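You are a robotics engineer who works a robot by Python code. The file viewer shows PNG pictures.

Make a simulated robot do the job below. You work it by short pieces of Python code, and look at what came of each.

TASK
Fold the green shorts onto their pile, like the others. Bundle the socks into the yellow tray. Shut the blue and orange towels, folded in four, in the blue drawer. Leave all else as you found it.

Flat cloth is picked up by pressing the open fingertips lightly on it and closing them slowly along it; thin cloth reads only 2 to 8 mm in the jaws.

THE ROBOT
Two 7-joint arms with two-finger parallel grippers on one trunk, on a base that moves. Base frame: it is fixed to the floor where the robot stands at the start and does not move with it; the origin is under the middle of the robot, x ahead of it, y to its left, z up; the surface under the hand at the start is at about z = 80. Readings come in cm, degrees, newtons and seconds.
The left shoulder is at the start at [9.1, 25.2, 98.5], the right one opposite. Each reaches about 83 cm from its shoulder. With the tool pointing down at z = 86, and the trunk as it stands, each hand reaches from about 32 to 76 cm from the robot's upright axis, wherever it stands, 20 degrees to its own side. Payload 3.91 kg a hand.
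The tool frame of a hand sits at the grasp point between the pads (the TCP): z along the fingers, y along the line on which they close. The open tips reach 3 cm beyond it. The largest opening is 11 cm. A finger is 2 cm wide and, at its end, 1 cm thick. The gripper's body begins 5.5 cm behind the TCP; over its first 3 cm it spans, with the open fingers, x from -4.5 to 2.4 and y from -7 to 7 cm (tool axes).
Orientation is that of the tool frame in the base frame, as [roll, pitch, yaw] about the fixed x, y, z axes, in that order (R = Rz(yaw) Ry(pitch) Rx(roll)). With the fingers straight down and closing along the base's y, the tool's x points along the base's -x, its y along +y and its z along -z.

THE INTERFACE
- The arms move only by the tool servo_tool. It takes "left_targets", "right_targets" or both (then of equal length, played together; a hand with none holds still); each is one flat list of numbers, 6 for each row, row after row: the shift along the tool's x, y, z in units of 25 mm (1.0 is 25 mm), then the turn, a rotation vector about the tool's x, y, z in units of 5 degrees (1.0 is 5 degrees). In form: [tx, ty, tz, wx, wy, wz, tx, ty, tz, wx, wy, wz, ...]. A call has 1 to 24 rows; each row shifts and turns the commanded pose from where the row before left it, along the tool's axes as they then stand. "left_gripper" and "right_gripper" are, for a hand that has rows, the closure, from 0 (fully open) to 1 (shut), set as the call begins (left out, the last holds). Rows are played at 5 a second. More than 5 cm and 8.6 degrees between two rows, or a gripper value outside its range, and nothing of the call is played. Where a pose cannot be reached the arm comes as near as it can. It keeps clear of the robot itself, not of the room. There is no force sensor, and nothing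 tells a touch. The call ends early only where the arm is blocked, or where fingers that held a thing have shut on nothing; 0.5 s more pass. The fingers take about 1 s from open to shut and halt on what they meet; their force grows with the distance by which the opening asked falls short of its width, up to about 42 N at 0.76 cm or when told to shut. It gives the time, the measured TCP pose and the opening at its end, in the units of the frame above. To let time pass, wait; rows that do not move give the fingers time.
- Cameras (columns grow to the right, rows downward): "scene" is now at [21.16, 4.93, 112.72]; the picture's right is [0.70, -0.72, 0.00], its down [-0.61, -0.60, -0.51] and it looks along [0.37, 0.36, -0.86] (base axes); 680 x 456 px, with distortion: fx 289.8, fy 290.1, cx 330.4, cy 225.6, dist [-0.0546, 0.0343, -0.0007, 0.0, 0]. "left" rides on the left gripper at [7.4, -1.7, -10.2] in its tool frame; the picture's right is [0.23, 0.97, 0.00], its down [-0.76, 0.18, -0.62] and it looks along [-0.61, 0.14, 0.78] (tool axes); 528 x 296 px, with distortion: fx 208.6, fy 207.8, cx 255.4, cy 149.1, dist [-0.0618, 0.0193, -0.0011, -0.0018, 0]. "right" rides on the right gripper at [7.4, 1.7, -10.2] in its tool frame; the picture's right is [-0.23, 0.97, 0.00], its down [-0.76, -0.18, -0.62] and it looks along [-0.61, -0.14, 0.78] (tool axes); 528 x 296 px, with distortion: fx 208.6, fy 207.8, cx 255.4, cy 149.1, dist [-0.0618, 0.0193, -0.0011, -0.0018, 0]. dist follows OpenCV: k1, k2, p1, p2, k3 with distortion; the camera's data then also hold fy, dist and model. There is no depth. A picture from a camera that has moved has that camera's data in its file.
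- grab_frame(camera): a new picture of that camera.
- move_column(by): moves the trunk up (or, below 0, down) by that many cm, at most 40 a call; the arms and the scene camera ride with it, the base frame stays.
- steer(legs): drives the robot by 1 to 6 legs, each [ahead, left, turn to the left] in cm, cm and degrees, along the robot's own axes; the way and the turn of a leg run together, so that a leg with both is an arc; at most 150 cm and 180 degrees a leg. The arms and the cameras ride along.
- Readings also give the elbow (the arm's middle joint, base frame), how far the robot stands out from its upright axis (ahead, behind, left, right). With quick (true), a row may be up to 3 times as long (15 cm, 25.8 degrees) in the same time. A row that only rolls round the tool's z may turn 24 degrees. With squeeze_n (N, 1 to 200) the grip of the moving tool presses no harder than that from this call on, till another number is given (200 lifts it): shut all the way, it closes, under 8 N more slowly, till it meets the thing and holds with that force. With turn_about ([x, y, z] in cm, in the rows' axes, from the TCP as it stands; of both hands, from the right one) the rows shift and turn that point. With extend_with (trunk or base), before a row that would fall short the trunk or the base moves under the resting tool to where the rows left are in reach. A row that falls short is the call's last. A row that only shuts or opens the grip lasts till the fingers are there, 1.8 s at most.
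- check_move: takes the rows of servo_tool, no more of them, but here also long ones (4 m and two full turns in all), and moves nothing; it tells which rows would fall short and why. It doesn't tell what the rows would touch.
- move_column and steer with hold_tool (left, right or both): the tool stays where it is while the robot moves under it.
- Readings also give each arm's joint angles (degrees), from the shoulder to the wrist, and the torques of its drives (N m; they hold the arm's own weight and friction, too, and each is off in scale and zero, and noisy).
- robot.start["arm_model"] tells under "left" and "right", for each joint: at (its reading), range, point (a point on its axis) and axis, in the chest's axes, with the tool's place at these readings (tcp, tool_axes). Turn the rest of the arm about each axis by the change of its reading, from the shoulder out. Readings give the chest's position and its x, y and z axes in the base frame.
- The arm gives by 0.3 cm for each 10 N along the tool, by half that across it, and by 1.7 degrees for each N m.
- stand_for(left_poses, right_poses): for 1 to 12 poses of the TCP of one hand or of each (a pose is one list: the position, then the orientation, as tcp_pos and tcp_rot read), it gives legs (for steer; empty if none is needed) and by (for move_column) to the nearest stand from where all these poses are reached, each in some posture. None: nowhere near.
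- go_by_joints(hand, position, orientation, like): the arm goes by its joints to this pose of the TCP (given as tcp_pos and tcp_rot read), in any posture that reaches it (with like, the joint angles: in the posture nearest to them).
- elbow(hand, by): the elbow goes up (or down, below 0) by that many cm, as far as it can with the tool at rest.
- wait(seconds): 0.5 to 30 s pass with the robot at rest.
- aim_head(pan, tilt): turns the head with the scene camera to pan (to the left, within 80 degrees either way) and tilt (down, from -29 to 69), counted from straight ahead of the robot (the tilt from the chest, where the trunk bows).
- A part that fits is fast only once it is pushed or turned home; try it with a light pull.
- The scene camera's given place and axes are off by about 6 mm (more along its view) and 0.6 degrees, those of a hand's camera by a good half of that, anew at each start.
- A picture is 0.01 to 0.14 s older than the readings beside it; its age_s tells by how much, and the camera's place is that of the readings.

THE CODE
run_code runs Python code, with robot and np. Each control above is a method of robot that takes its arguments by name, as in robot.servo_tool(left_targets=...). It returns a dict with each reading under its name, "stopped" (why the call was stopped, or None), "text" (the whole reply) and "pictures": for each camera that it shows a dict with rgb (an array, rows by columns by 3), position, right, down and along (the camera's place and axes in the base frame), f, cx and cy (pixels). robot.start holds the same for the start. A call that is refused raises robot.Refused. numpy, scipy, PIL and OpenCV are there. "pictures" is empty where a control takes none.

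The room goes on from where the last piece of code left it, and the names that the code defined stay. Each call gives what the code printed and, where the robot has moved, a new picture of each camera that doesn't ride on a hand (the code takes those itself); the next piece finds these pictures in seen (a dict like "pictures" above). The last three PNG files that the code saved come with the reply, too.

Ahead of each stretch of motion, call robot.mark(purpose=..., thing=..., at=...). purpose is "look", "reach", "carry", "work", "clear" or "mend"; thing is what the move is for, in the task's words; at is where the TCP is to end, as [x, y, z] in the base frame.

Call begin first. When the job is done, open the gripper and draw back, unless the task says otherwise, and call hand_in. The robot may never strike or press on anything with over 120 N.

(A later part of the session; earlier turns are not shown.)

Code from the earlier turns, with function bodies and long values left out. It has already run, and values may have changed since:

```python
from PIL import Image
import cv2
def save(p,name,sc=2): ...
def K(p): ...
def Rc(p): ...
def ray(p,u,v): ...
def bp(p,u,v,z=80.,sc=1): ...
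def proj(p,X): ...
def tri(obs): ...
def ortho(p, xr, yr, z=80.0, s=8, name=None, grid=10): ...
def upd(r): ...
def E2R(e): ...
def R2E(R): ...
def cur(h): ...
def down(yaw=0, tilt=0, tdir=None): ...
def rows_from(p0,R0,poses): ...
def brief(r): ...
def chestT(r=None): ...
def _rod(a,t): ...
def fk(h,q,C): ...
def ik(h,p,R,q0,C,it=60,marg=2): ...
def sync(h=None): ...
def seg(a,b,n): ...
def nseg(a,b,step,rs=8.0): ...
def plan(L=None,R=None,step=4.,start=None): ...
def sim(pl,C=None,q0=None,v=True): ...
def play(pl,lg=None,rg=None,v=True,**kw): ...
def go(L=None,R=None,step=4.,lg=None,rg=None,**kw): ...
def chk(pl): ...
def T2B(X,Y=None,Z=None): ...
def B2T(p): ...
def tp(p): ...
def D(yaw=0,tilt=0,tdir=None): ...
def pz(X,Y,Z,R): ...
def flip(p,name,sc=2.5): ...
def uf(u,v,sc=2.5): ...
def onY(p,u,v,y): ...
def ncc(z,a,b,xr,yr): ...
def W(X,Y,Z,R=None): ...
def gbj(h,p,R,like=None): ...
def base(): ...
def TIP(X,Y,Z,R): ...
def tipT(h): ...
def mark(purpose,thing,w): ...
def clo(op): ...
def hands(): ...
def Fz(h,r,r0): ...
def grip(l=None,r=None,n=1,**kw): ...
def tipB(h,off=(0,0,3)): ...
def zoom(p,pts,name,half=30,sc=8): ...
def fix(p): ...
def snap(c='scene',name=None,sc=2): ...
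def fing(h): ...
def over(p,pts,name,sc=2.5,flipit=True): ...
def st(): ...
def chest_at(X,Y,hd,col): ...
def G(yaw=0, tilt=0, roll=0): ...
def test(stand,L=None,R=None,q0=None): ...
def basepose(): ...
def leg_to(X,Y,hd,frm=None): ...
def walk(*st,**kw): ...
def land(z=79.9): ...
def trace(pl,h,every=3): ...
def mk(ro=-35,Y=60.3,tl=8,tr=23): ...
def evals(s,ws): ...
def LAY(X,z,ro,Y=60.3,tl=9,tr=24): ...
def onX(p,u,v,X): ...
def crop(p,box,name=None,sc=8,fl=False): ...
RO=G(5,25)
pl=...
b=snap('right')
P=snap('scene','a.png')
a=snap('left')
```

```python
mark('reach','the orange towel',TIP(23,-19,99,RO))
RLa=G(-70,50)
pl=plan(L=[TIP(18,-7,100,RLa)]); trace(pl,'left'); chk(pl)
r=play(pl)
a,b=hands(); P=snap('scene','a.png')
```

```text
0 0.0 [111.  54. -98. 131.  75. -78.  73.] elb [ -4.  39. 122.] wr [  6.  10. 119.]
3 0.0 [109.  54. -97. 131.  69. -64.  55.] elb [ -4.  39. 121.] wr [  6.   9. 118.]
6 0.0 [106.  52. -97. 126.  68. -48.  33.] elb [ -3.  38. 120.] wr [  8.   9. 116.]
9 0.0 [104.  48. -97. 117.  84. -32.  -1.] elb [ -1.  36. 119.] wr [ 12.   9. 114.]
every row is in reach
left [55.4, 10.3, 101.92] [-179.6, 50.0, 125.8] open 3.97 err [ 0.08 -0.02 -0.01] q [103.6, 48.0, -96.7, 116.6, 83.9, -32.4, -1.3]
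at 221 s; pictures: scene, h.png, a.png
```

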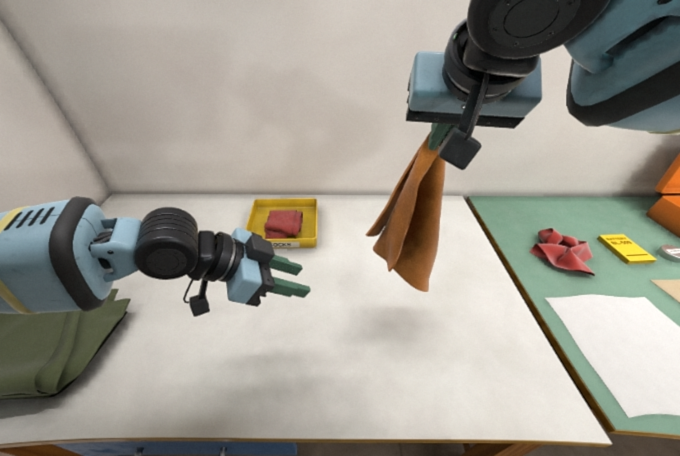

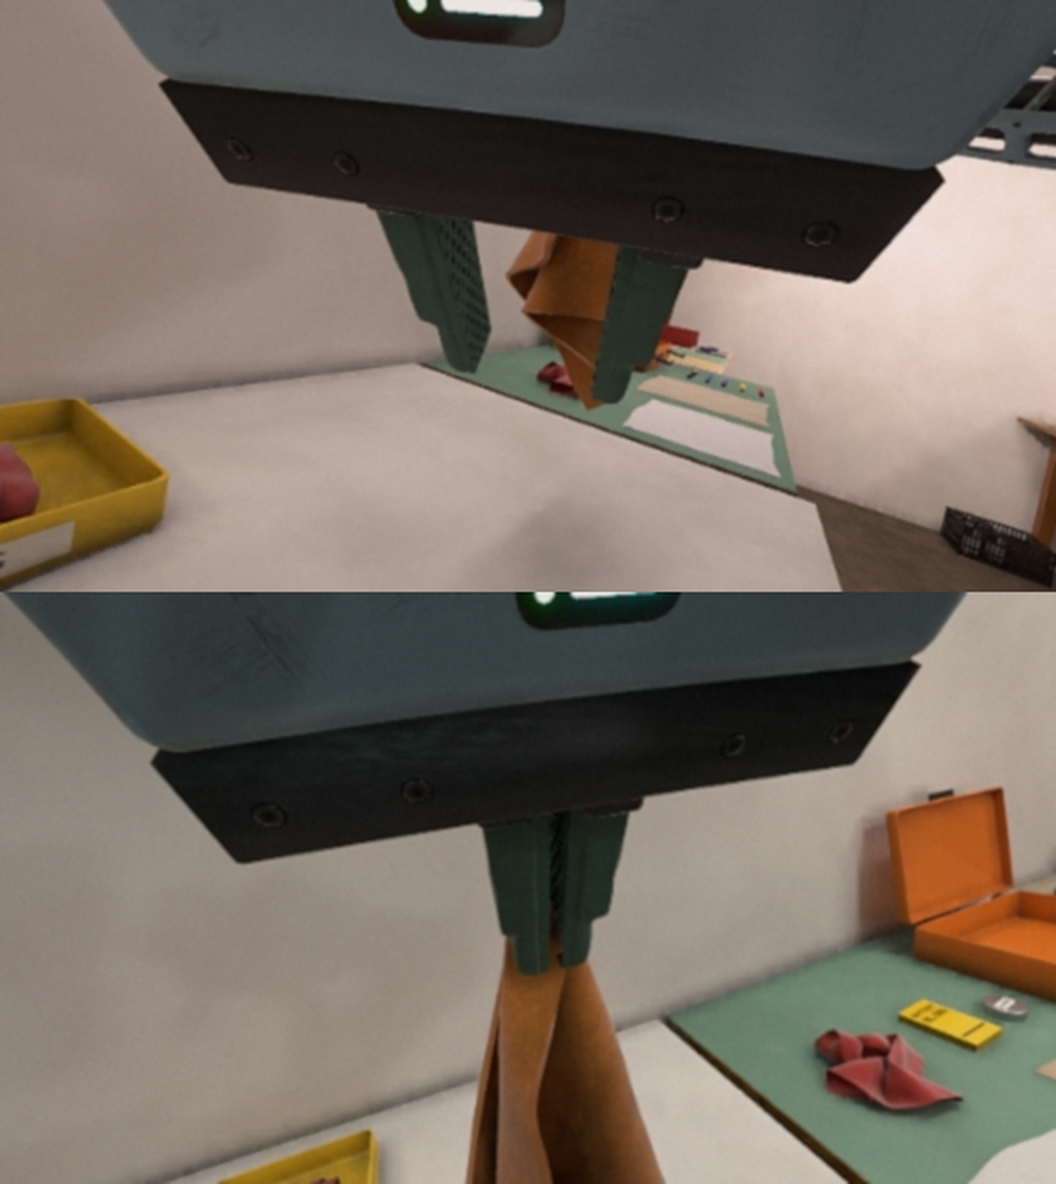

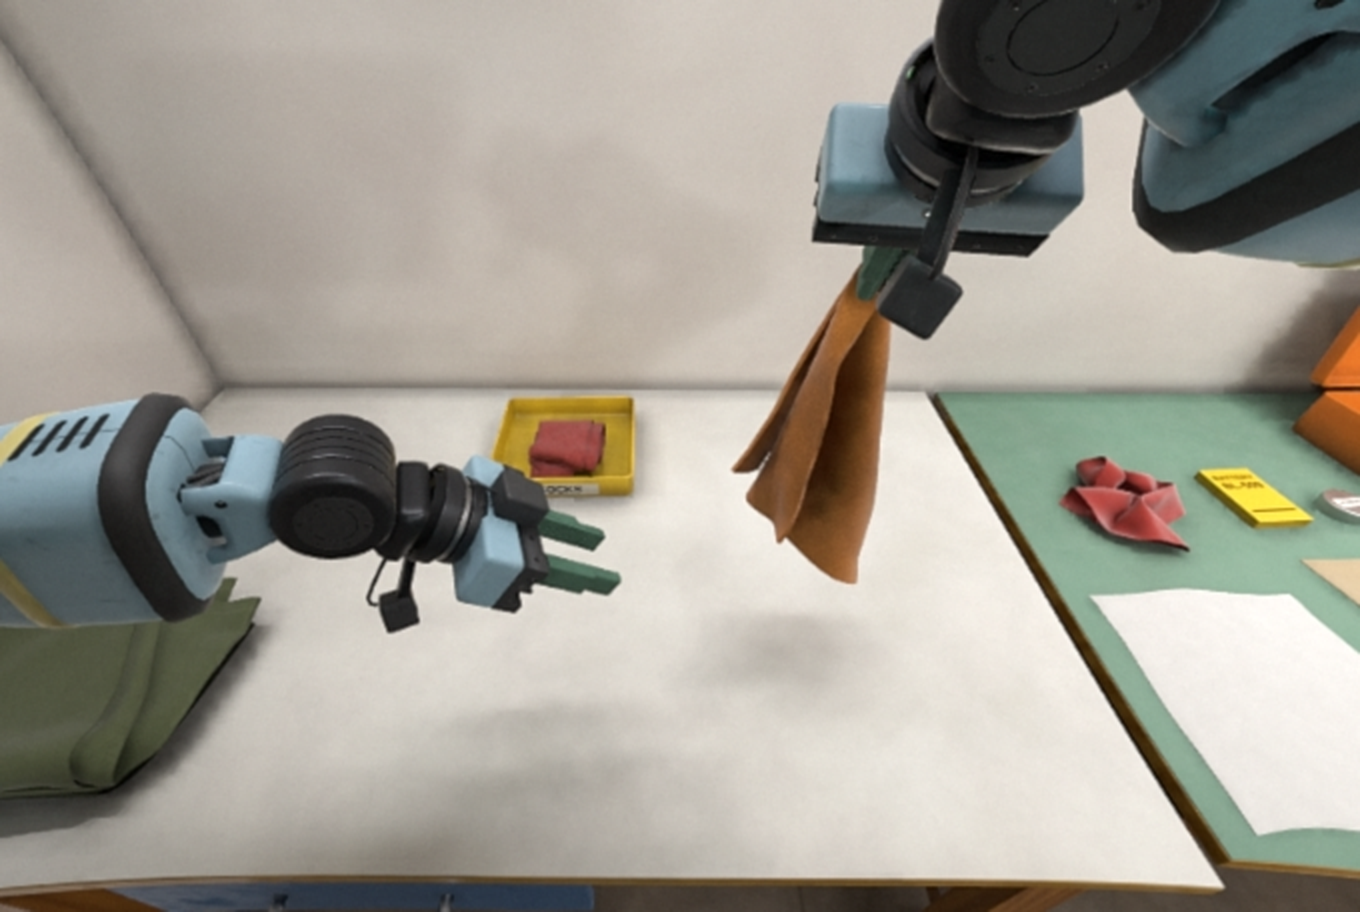

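```python
def epi(p,pts,q,name,box=None,sc=6,fl=True,rng=(30,90),every=2):
    im=cv2.resize(q['rgb'],None,fx=sc,fy=sc,interpolation=cv2.INTER_CUBIC)
    H,Wd=im.shape[:2]
    if fl: im=np.ascontiguousarray(im[::-1,::-1])
    cols=[(255,0,255),(0,255,0),(0,160,255),(255,255,0)]
    for k,(u,v) in enumerate(pts):
        d=ray(p,u,v)
        for t in range(rng[0],rng[1],every):
            X=np.array(p['position'])+d*t; uu,vv=(proj(q,X)+.5)*sc
            if fl: uu,vv=Wd-uu,H-vv
            if 0<=uu<Wd and 0<=vv<H:
                cv2.circle(im,(int(uu),int(vv)),2,cols[k%4],-1)
                if t%(every*2)==0: cv2.putText(im,str(t),(int(uu)+2,int(vv)-4),0,.4,cols[k%4],1)
    if box: im=im[box[1]*sc:box[3]*sc,box[0]*sc:box[2]*sc]
    Image.fromarray(im).save(name)
a=snap('left'); P=snap('scene')
crop(P,(350,130,460,300),'a.png',6)
epi(P,[(366,234),(390,270),(427.5,291)],a,'b.png',(220,100,350,220),sc=8)
```

```text
at 224 s; pictures: a.png, b.png
```

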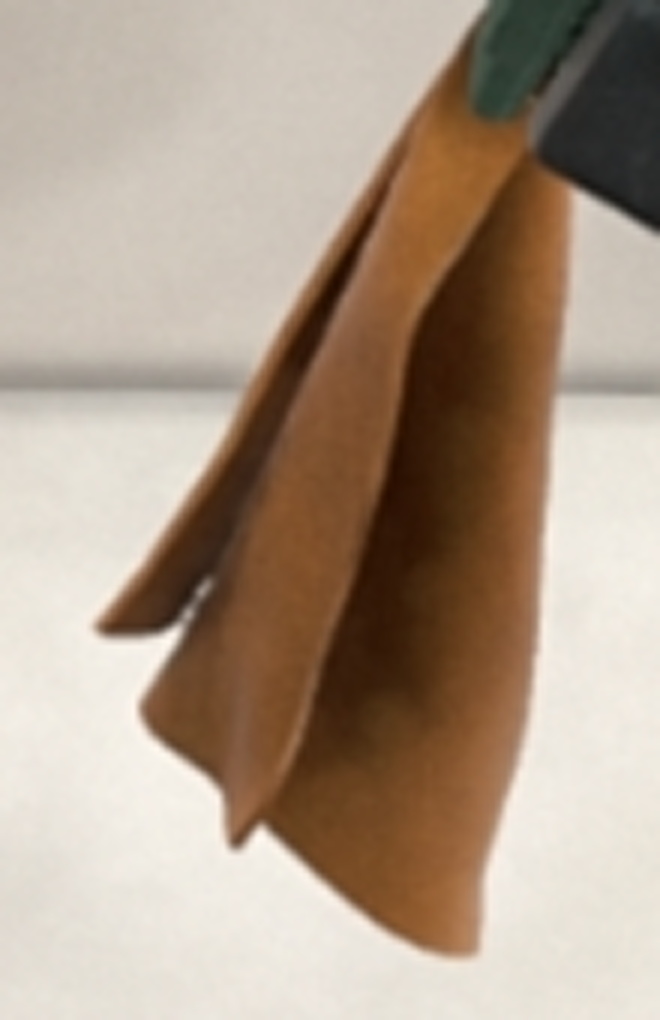

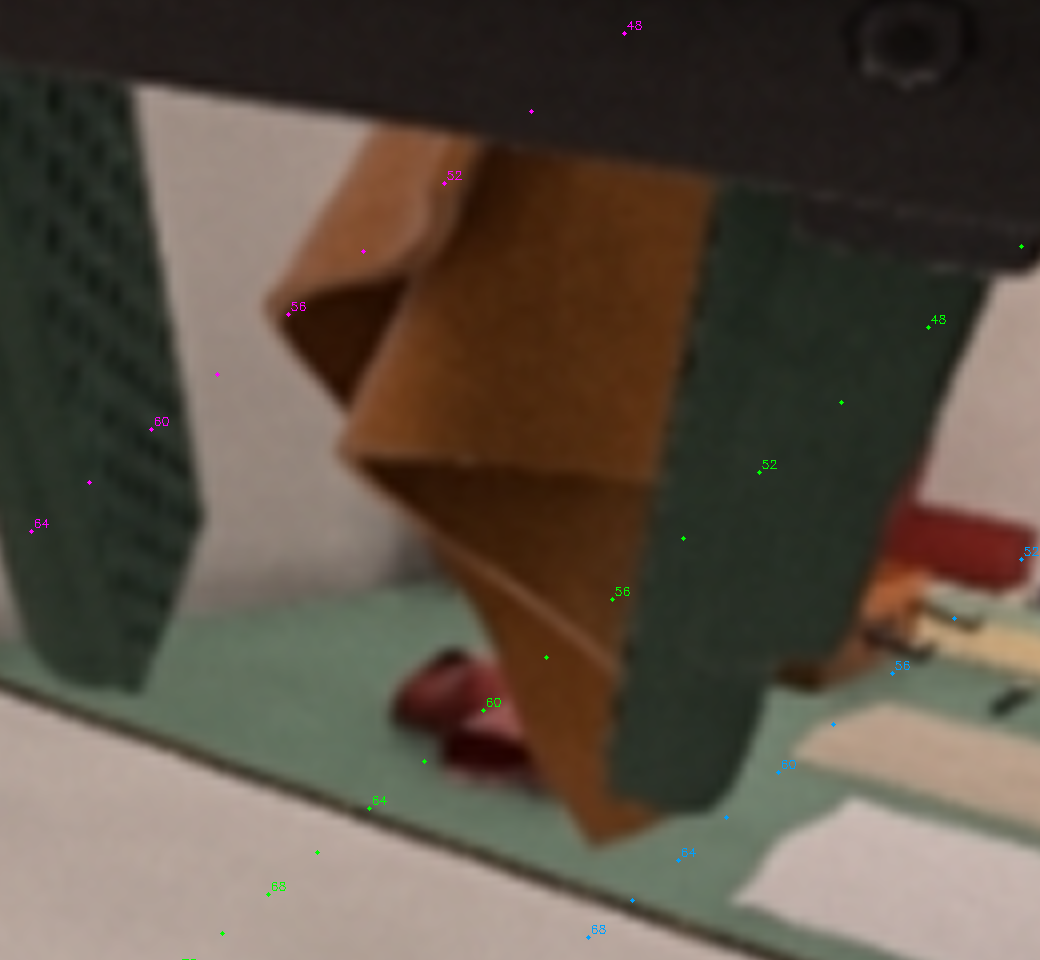

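```python
tR=tipB('right')
for (u,v),ts in(((366,234.3),(52,53,56)),((389,271),(50,52,54)),((428,289),(64,66))):
    for t in ts:
        X=np.array(P['position'])+ray(P,u,v)*t; print((u,v),t,B2T(X),np.linalg.norm(X-tR).round(1))
```

```text
(366, 234.3) 52 [ 24.67 -18.36 104.81] 20.2
(366, 234.3) 53 [ 25.4  -18.49 104.14] 20.9
(366, 234.3) 56 [ 27.6  -18.87 102.14] 23.0
(389, 271) 50 [ 18.31 -21.83 102.26] 21.7
(389, 271) 52 [ 19.59 -22.23 100.77] 22.9
(389, 271) 54 [ 20.86 -22.63  99.28] 24.2
(428, 289) 64 [ 22.99 -32.19  91.05] 32.4
(428, 289) 66 [ 24.13 -32.83  89.54] 34.1
at 224 s; pictures: none, as the robot has not moved
```

```python
a0=a; P0_=P
RLa=G(-72,78)
pl=plan(L=[TIP(23.6,-14.6,105.8,RLa)],step=3); trace(pl,'left',2); chk(pl)
r=play(pl,lg=clo(3.5))
a=snap('left'); P=snap('scene'); crop(P,(320,170,430,290),'a.png',7)
epi(P,[(366,234)],a,'b.png',(190,100,350,230),sc=7,every=1)
```

```text
0 0.0 [101.  47. -95. 114.  86. -26.  -5.] elb [ -1.  36. 118.] wr [ 13.   8. 113.]
2 0.0 [ 94.  42. -88. 107.  99. -16. -22.] elb [  0.  34. 114.] wr [ 16.   7. 111.]
3 0.0 [ 86.  39. -80. 103. 108. -15. -36.] elb [  0.  32. 111.] wr [ 17.   6. 110.]
every row is in reach
left [62.49, 5.08, 106.4] [-179.2, 78.1, 124.2] open 3.46 err [ 0.03  0.01 -0.02] q [85.0, 38.4, -77.9, 103.0, 107.5, -16.4, -36.3]
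at 225 s; pictures: scene, a.png, b.png
```

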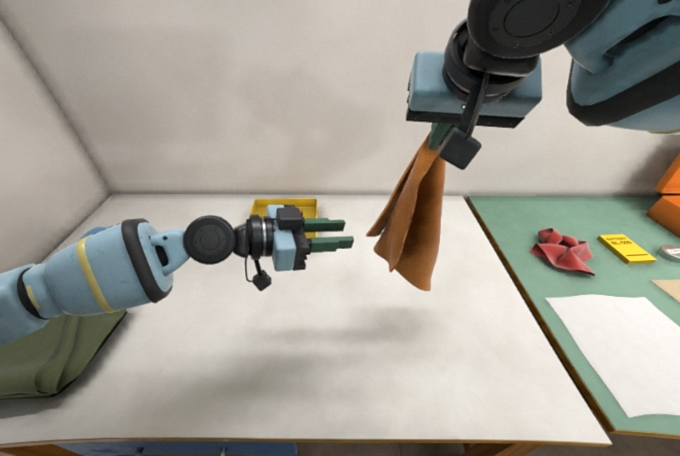

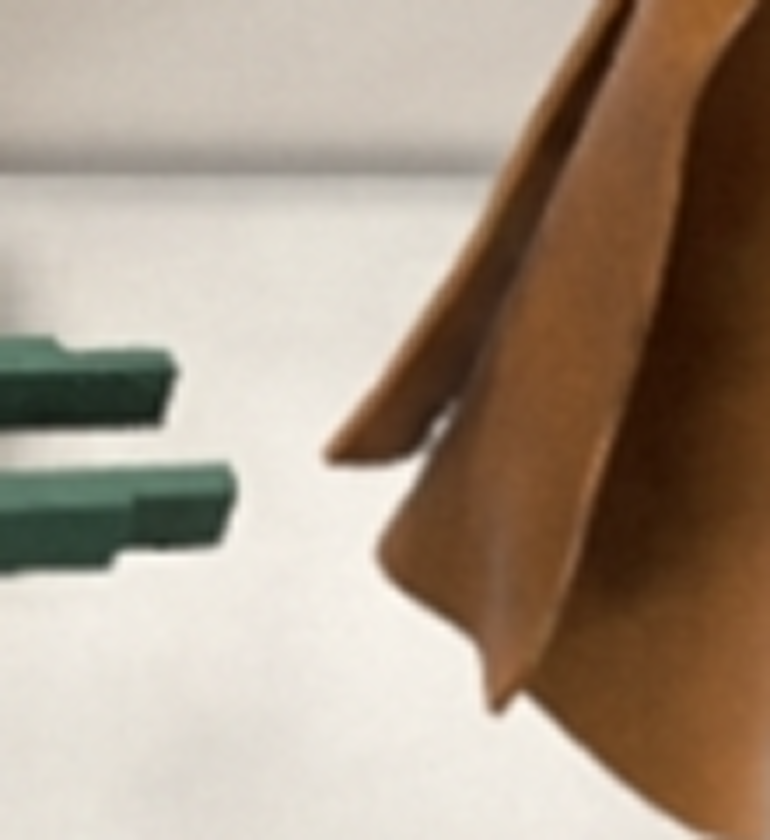

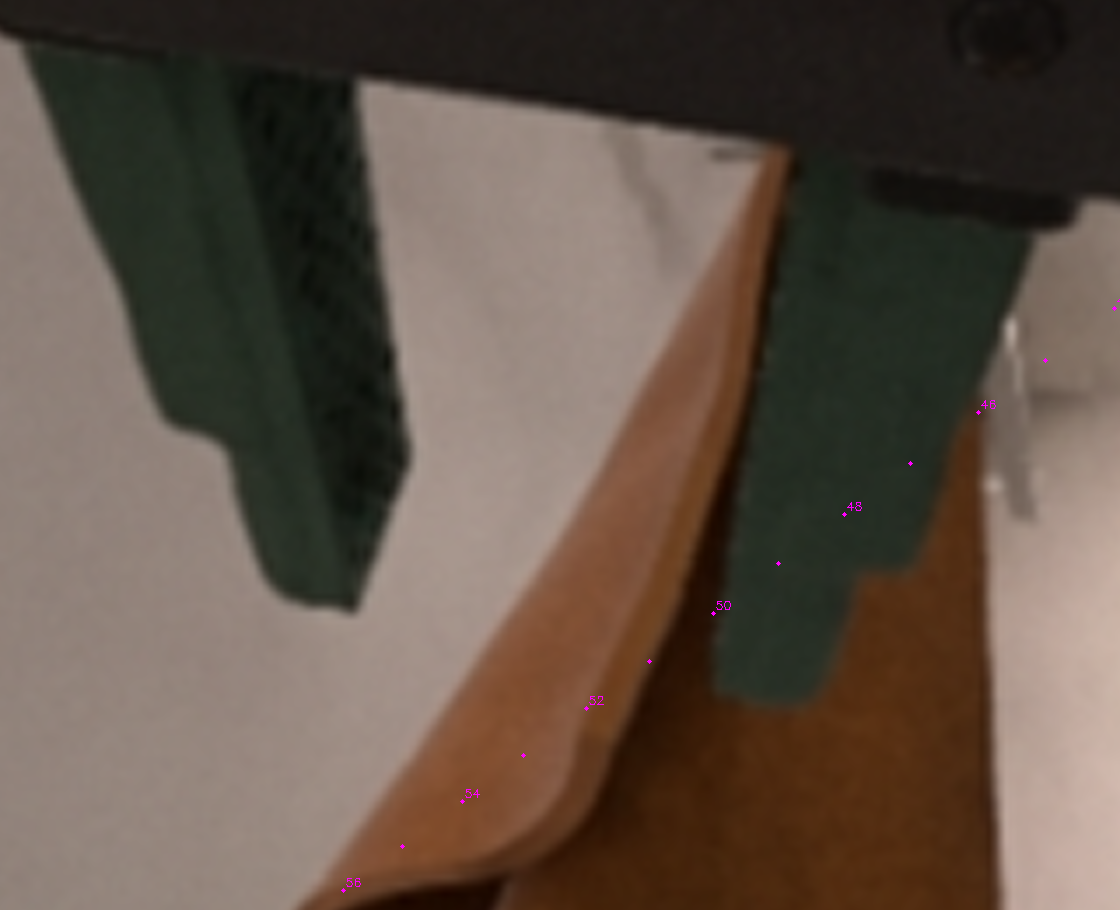

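```python
r=go(L=[TIP(25.2,-20.4,104.9,RLa)],step=1.6)
a=snap('left'); flip(a,'a.png')
r=grip(l=1,squeeze_n=25)
a=snap('left'); flip(a,'h.png'); P=snap('scene'); crop(P,(320,100,480,300),'b.png',5);
```

```text
left [65.55, -0.1, 105.47] [-179.3, 78.1, 124.0] open 3.46 err [-0.   -0.01 -0.05] q [89.9, 29.0, -84.9, 95.4, 105.5, -11.3, -32.5]
t 229.3 open 0.27 0.27 None
at 230 s; pictures: scene, a.png, h.png, b.png
```

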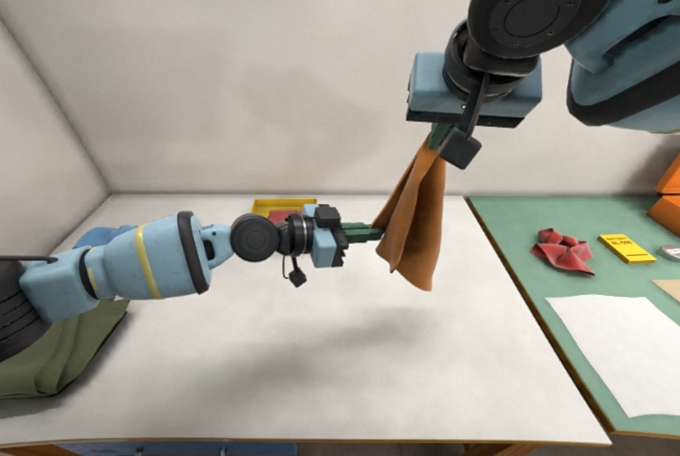

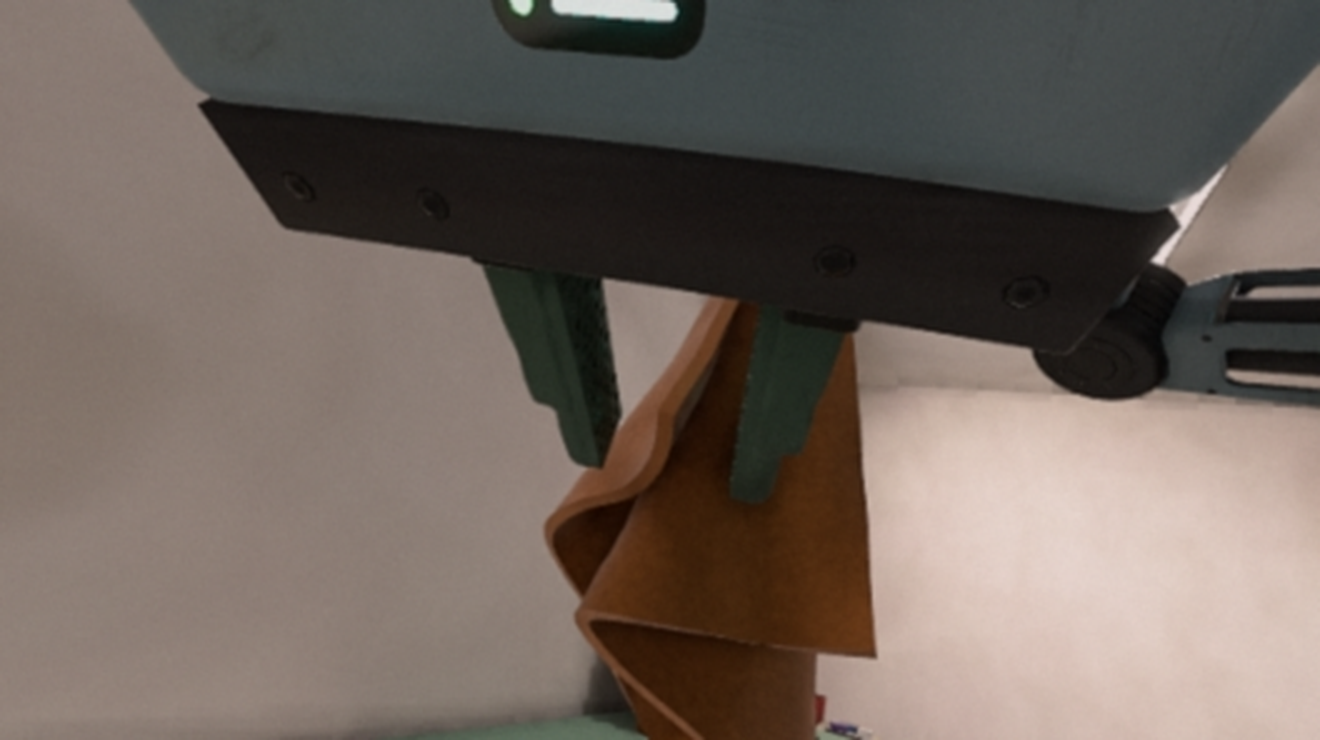

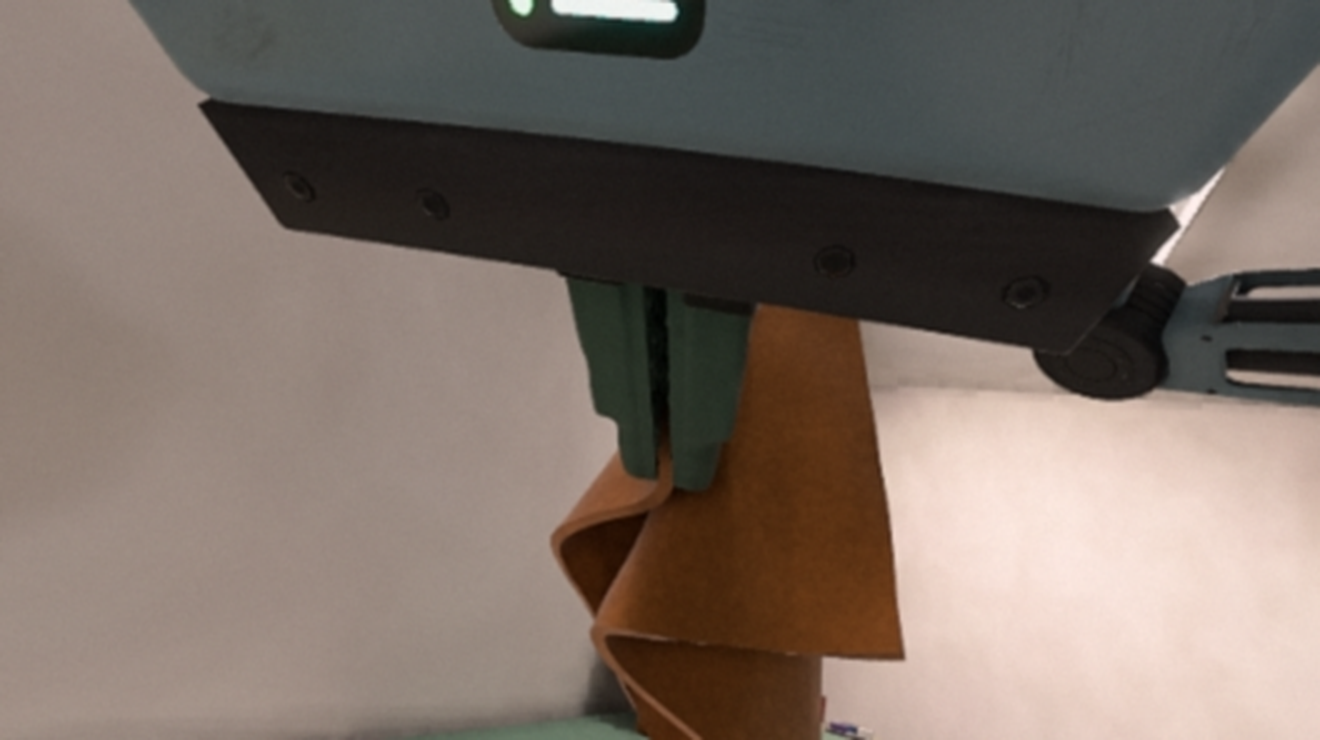

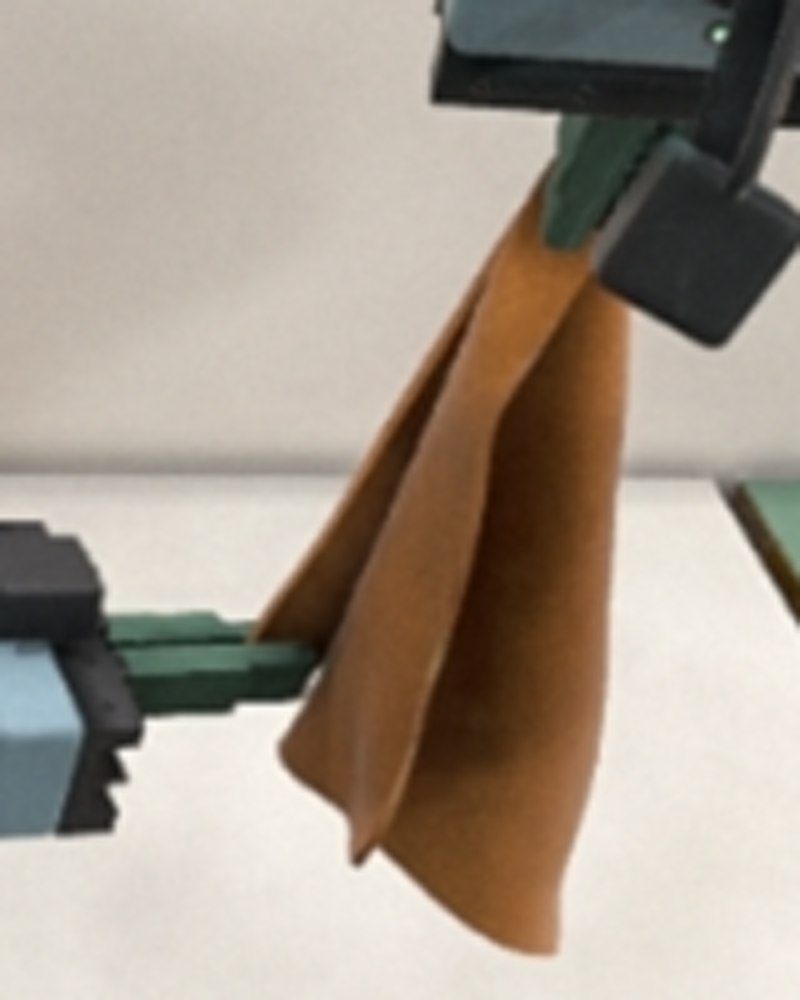

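```python
mark('work','the orange towel',TIP(22,-22,112,RLa))
pl=plan(L=[TIP(23.5,-13.5,109,G(-82,45)),TIP(22,-4,112,G(-90,15))],R=[TIP(22,-26,121,G(40,18)),TIP(22,-25,112,G(90,3))],step=3); trace(pl,'left'); trace(pl,'right'); chk(pl)
print([round(np.linalg.norm((l[0]+3*l[1].apply([0,0,1]))-(k[0]+3*k[1].apply([0,0,1]))),1) for l,k in zip(pl['left'],pl['right'])])
r=play(pl)
a,b=hands(); P=snap('scene','a.png')
```

```text
0 0.0 [ 95.  30. -88.  96. 105. -15. -28.] elb [  4.  28. 114.] wr [ 19.   1. 112.]
3 0.0 [105.  32. -90.  96. 108. -32. -25.] elb [  4.  28. 119.] wr [ 20.   2. 118.]
6 0.0 [114.  31. -91.  93. 113. -49. -26.] elb [  4.  28. 124.] wr [ 21.   2. 125.]
9 0.0 [120.  30. -93.  91. 114. -63. -28.] elb [  4.  27. 127.] wr [ 22.   2. 129.]
12 0.0 [126.  28. -96.  88. 115. -76. -31.] elb [  4.  27. 130.] wr [ 22.   2. 132.]
13 0.0 [127.  28. -97.  87. 115. -80. -32.] elb [  4.  26. 131.] wr [ 22.   2. 133.]
0 0.0 [127.  36. -77. 109.  78. -99.  72.] elb [  1. -54. 131.] wr [ 10. -26. 141.]
3 0.0 [124.  37. -74. 104.  88. -95.  47.] elb [  1. -55. 130.] wr [ 13. -29. 142.]
6 0.0 [122.  36. -73.  95.  97. -97.  22.] elb [  2. -54. 129.] wr [ 17. -30. 142.]
9 0.0 [119.  33. -74.  92.  98. -99.  -1.] elb [  3. -53. 127.] wr [ 19. -29. 139.]
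12 0.0 [ 116.   30.  -77.   88.   98. -102.  -22.] elb [  4. -51. 126.] wr [ 21. -27. 135.]
13 0.0 [ 115.   28.  -78.   87.   97. -103.  -30.] elb [  5. -50. 125.] wr [ 22. -26. 134.]
every row is in reach
[np.float64(18.9), np.float64(18.4), np.float64(18.0), np.float64(17.6), np.float64(17.4), np.float64(17.4), np.float64(17.4), np.float64(17.2), np.float64(17.2), np.float64(17.5), np.float64(18.0), np.float64(18.8), np.float64(19.8), np.float64(21.0)]
left [59.56, 13.11, 114.91] [-179.7, 15.0, 105.6] open 0.3 err [ 0.06 -0.05  0.01] q [126.2, 27.8, -94.9, 86.7, 113.5, -81.8, -31.3]
right [65.34, -7.98, 115.02] [-179.7, 3.0, -74.6] open 0.27 err [-0.02  0.    0.02] q [115.4, 28.4, -77.8, 87.3, 97.0, -103.1, -29.3]
at 234 s; pictures: scene, h.png, a.png
```

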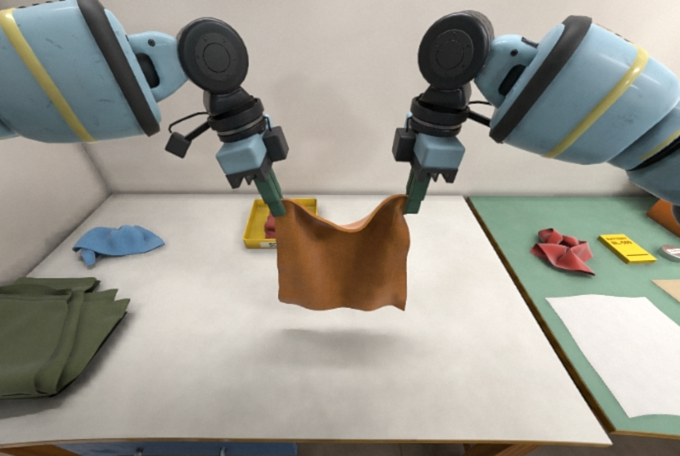

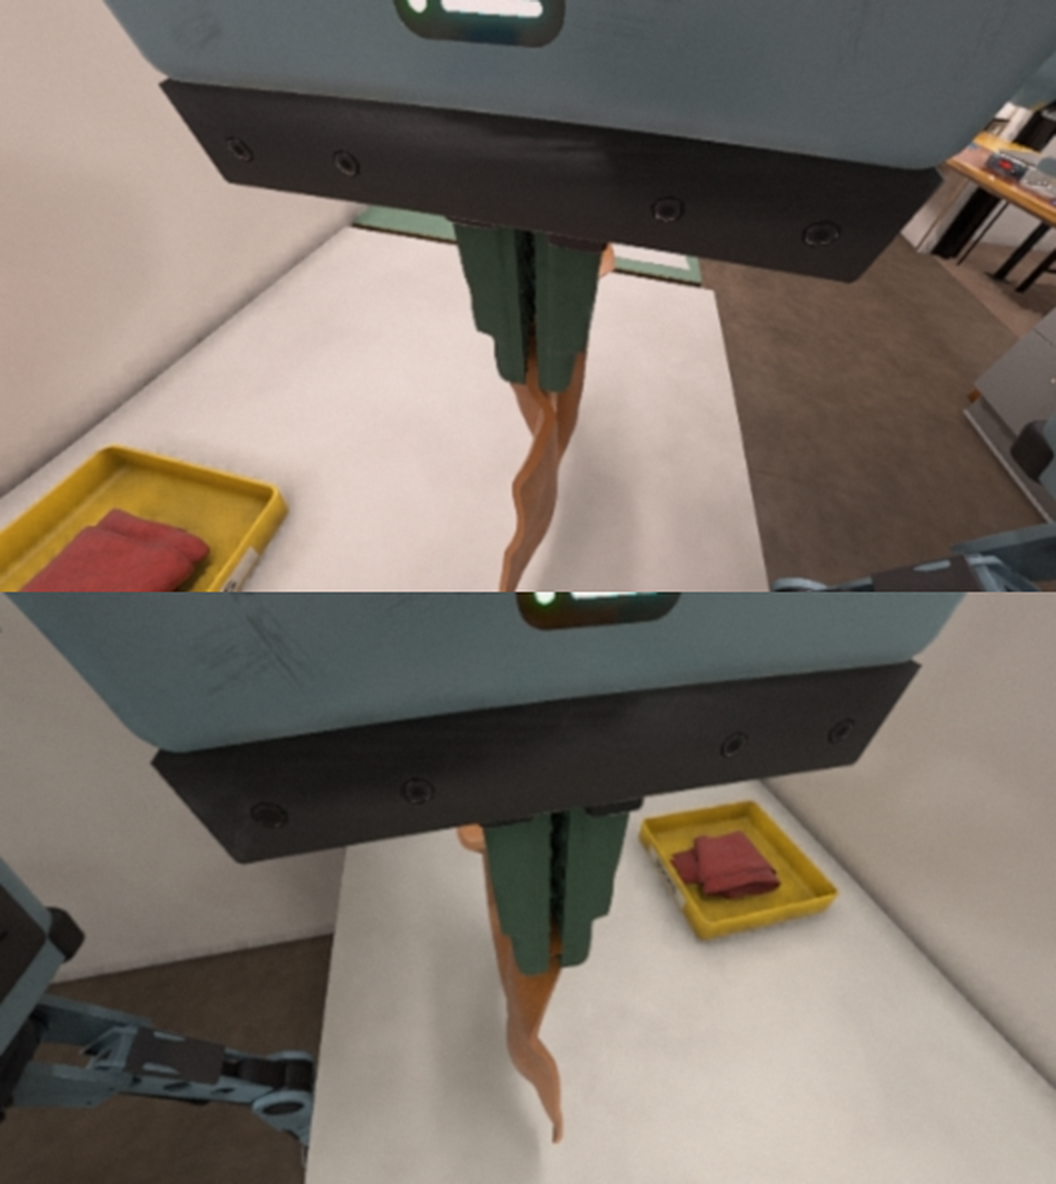

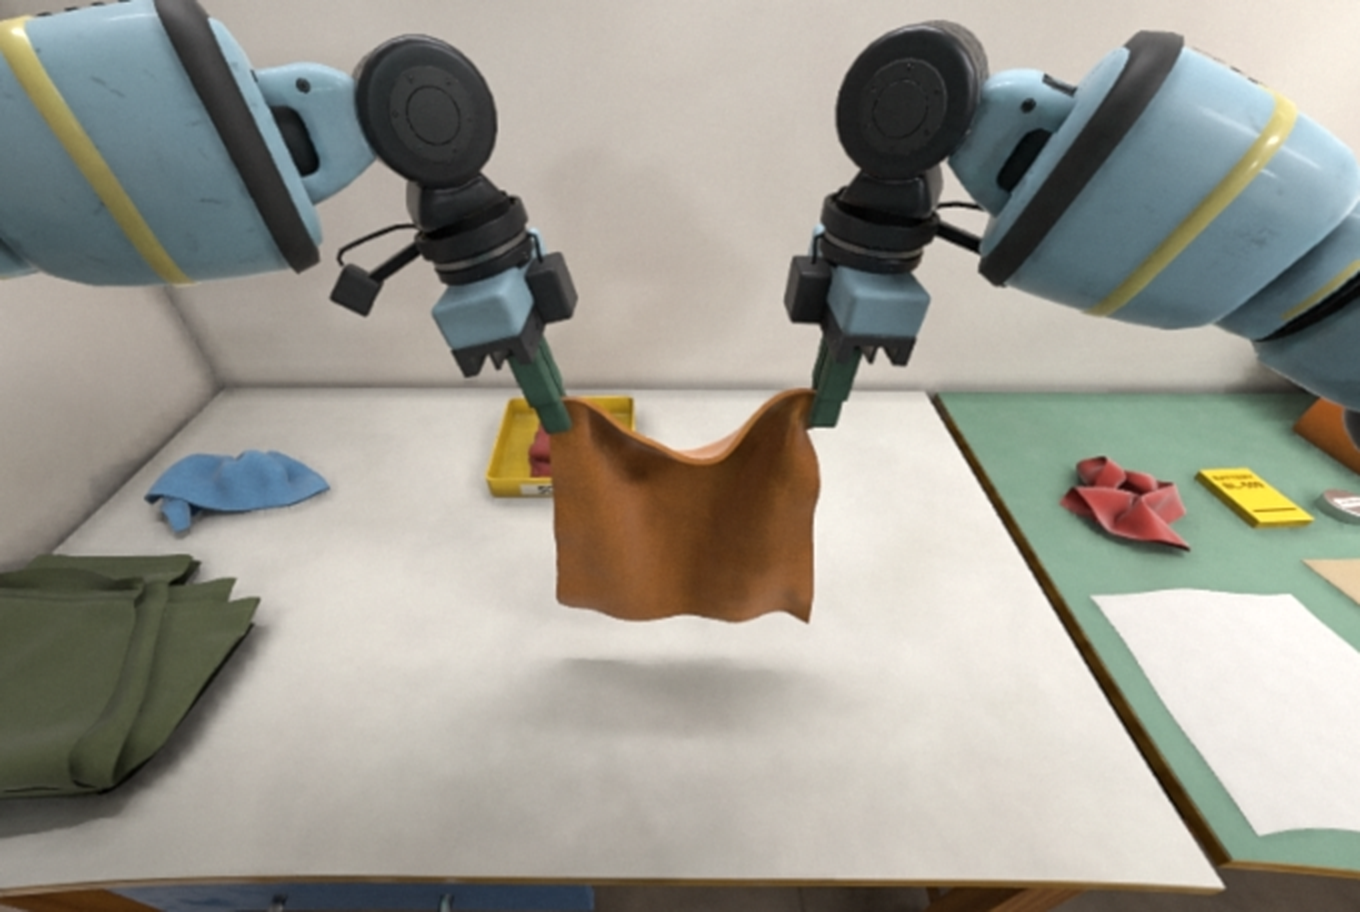

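```python
def TW(X,z,ro,Yc,w,tl=2,tr=-6): return TIP(X,Yc+w/2,z,G(-90,tl,ro)),TIP(X,Yc-w/2,z,G(90,tr,-ro))
def two(ws,step=3.): return plan(L=[w[0] for w in ws],R=[w[1] for w in ws],step=step)
ws=[TW(12,107,0,-29,23.8)]
al=two(ws+[TW(12,103,0,-29,23.8),TW(25,92,0,-29,23.8),TW(14,82.5,45,-29,23.8)]); trace(al,'left');trace(al,'right'); chk(al)
r=play(two(ws,2.5))
a,b=hands(); P=snap('scene','a.png')
```

```text
0 0.0 [127.  26. -96.  89. 112. -81. -27.] elb [  4.  25. 130.] wr [ 21.  -1. 133.]
3 0.0 [128.  17. -98.  93. 111. -80. -16.] elb [  5.  20. 131.] wr [ 16.  -9. 131.]
6 0.0 [129.   6. -99.  92. 110. -80.  -6.] elb [  6.  14. 132.] wr [ 12. -16. 129.]
9 0.0 [ 123.    4. -104.   89.  106.  -76.   -8.] elb [  7.  13. 129.] wr [ 14. -16. 123.]
12 0.0 [ 116.    0. -107.   73.  103.  -74.  -20.] elb [  8.  11. 124.] wr [ 21. -16. 118.]
15 0.0 [ 112.   -1. -113.   72.   95.  -66.  -17.] elb [  8.  10. 122.] wr [ 20. -16. 112.]
18 0.0 [ 116.   -5. -127.   97.   59.  -59.   29.] elb [  7.   8. 124.] wr [  7. -16. 105.]
20 0.0 [ 111.  -13. -135.  103.   39.  -74.   51.] elb [  6.   4. 120.] wr [ -2. -16.  98.]
0 0.0 [ 115.   33.  -78.   92.   97. -104.  -29.] elb [  4. -52. 125.] wr [ 21. -28. 133.]
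3 0.0 [ 113.   45.  -79.  106.   97. -105.  -28.] elb [ -0. -58. 124.] wr [ 16. -33. 131.]
6 0.0 [ 112.   57.  -80.  117.   95. -106.  -30.] elb [ -5. -63. 123.] wr [ 12. -39. 129.]
9 0.0 [ 106.   56.  -83.  114.   88. -100.  -33.] elb [ -5. -63. 120.] wr [ 14. -39. 123.]
12 0.0 [102.  49. -86.  98.  82. -94. -41.] elb [ -2. -60. 118.] wr [ 21. -39. 118.]
15 0.0 [ 97.  48. -89.  97.  72. -83. -39.] elb [ -2. -60. 116.] wr [ 20. -39. 112.]
18 0.0 [ 86.  60. -95. 122.  35. -71. -14.] elb [ -8. -64. 113.] wr [  7. -39. 104.]
20 0.0 [  74.   63. -100.  128.    2.  -71.    4.] elb [-11. -65. 110.] wr [ -1. -39.  98.]
every row is in reach
left [53.53, -2.8, 109.96] [-179.9, 2.3, 105.8] open 0.3 err [-0.01 -0.01 -0.04] q [129.0, 5.7, -99.9, 92.6, 110.8, -79.6, -6.1]
right [59.83, -25.66, 109.96] [179.7, -5.9, -74.5] open 0.27 err [-0.02 -0.14 -0.02] q [115.1, 57.8, -83.9, 117.1, 96.0, -104.2, -30.5]
at 240 s; pictures: scene, h.png, a.png
```

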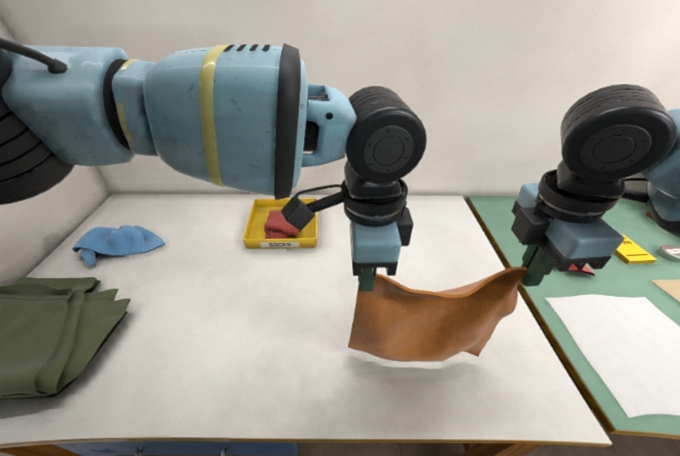

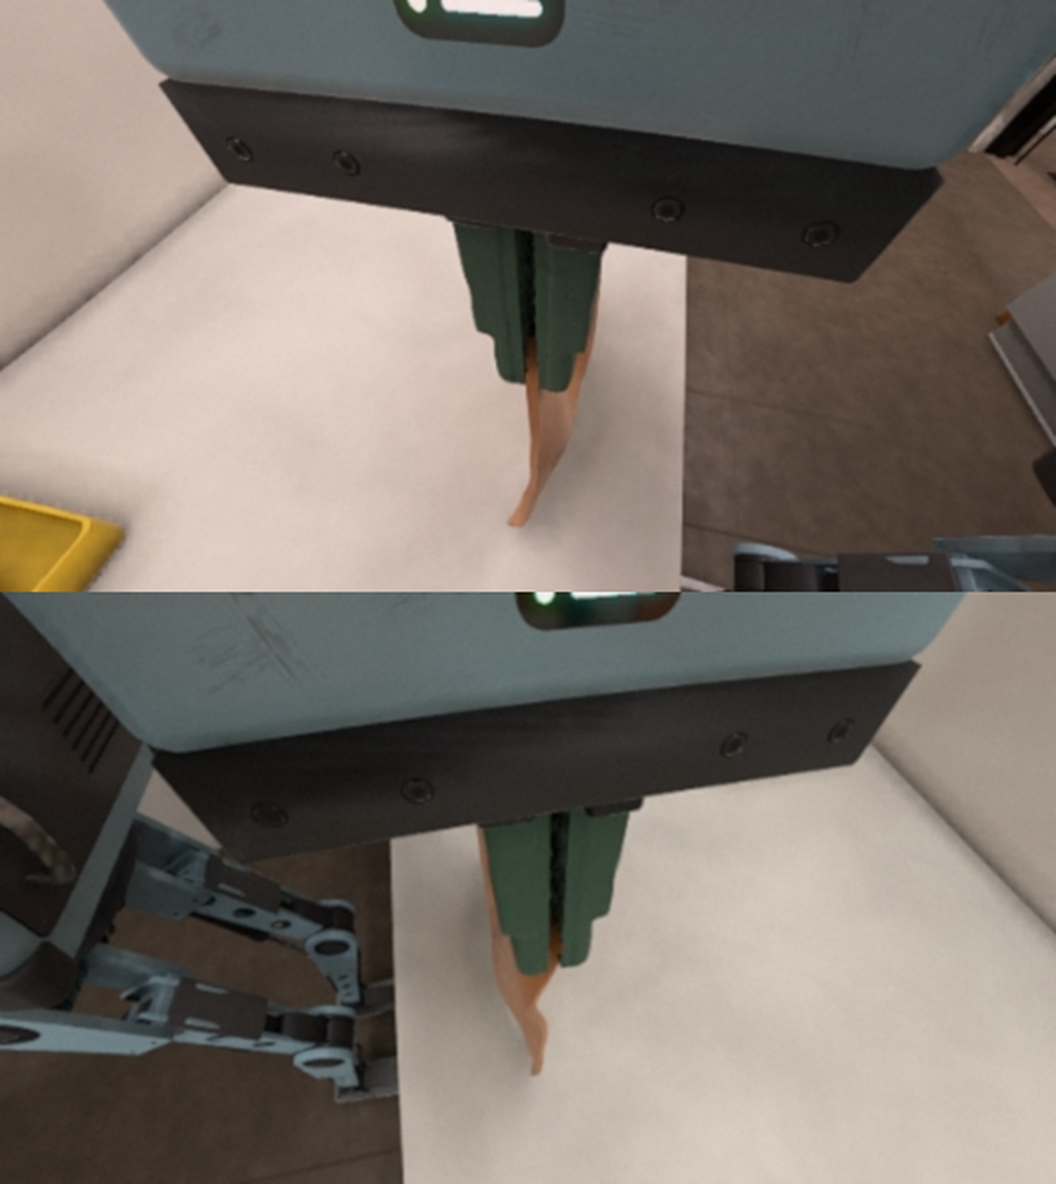

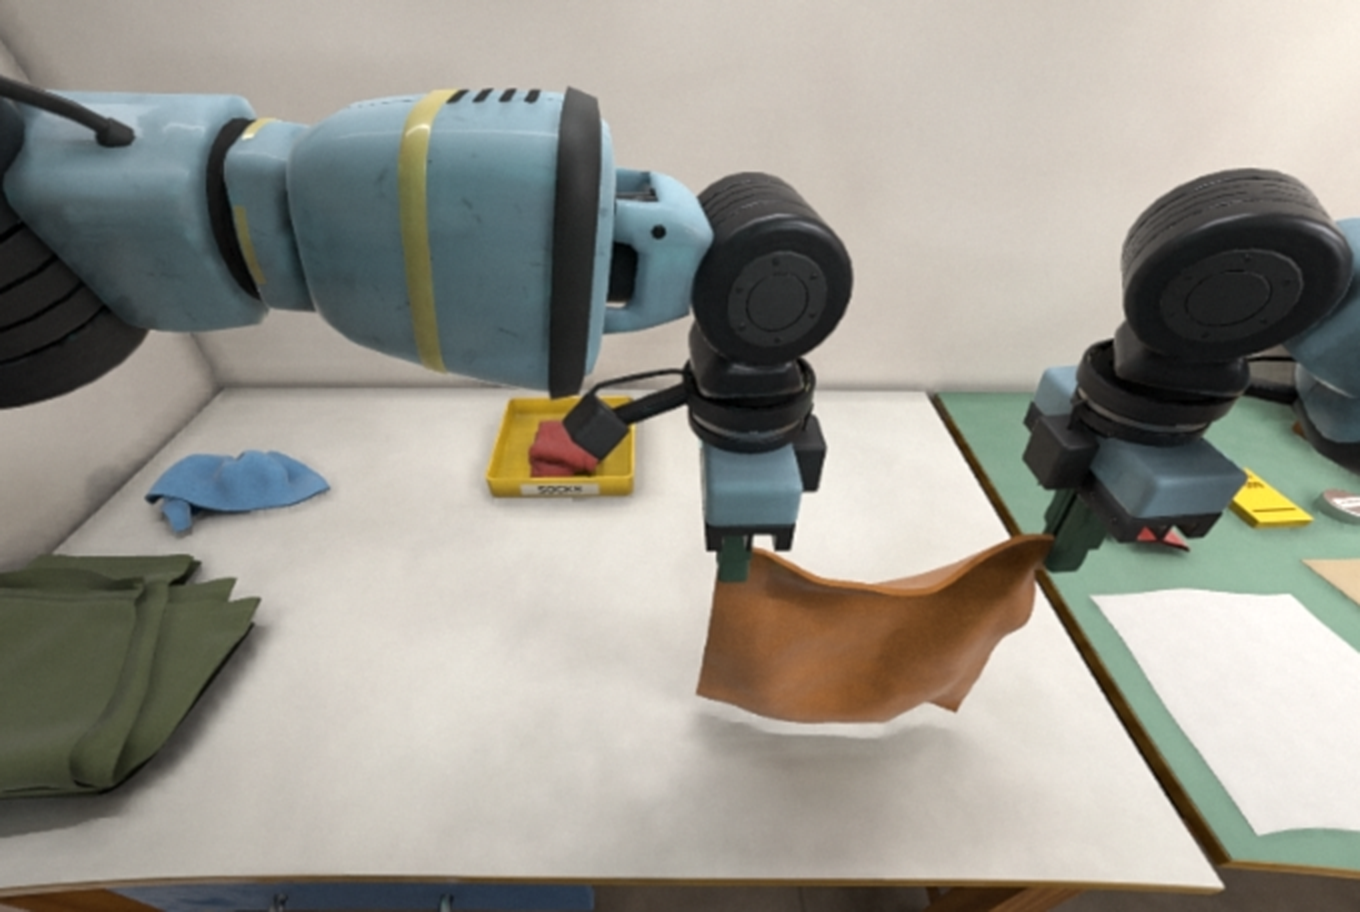

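```python
def S(u,v): return (u+.5)/2-.5,(v+.5)/2-.5
X1,e=tri([(P,*S(697,692)),(a,*uf(516,525,2))]); print(B2T(X1),e)
X2,e=tri([(P,*S(957,711)),(b,*uf(537,1075-592,2))]); print(B2T(X2),e, np.linalg.norm(X1-X2))
```

```text
[ 13.51 -15.41  85.91] [array([-0.2,  0.1]), array([0. , 0.3])]
[ 12.05 -41.57  83.41] [array([2.2, 2.3]), array([-2.2,  2.4])] 26.316053702270786
at 240 s; pictures: none, as the robot has not moved
```

```python
def TW2(X,z,ro,Yc,w,dz=-2,dx=0,tl=2,tr=-6): return TIP(X+dx,Yc+w/2,z+dz,G(-90,tl,ro)),TIP(X,Yc-w/2,z,G(90,tr,-ro))
Yc=-28.8; w=25
ws=[TW2(11,103.8,0,Yc,w),TW2(15,100.5,-3,Yc,w),TW2(21,95.5,-5,Yc,w),TW2(26,91.5,0,Yc,w)]
pl=two(ws,2); chk(pl)
r=play(pl)
a,b=hands(); Image.open('h.png').save('b.png'); P=snap('scene','a.png')
```

```text
every row is in reach
left [66.85, 1.72, 92.46] [-179.9, 2.0, 105.6] open 0.3 err [ 0.03 -0.   -0.04] q [106.8, -4.9, -108.4, 53.0, 101.4, -72.9, -33.5]
right [73.42, -22.13, 94.44] [179.8, -5.8, -74.5] open 0.27 err [-0.02  0.04 -0.04] q [100.2, 41.4, -90.5, 82.0, 80.6, -87.4, -48.8]
at 245 s; pictures: scene, h.png, b.png, a.png
```

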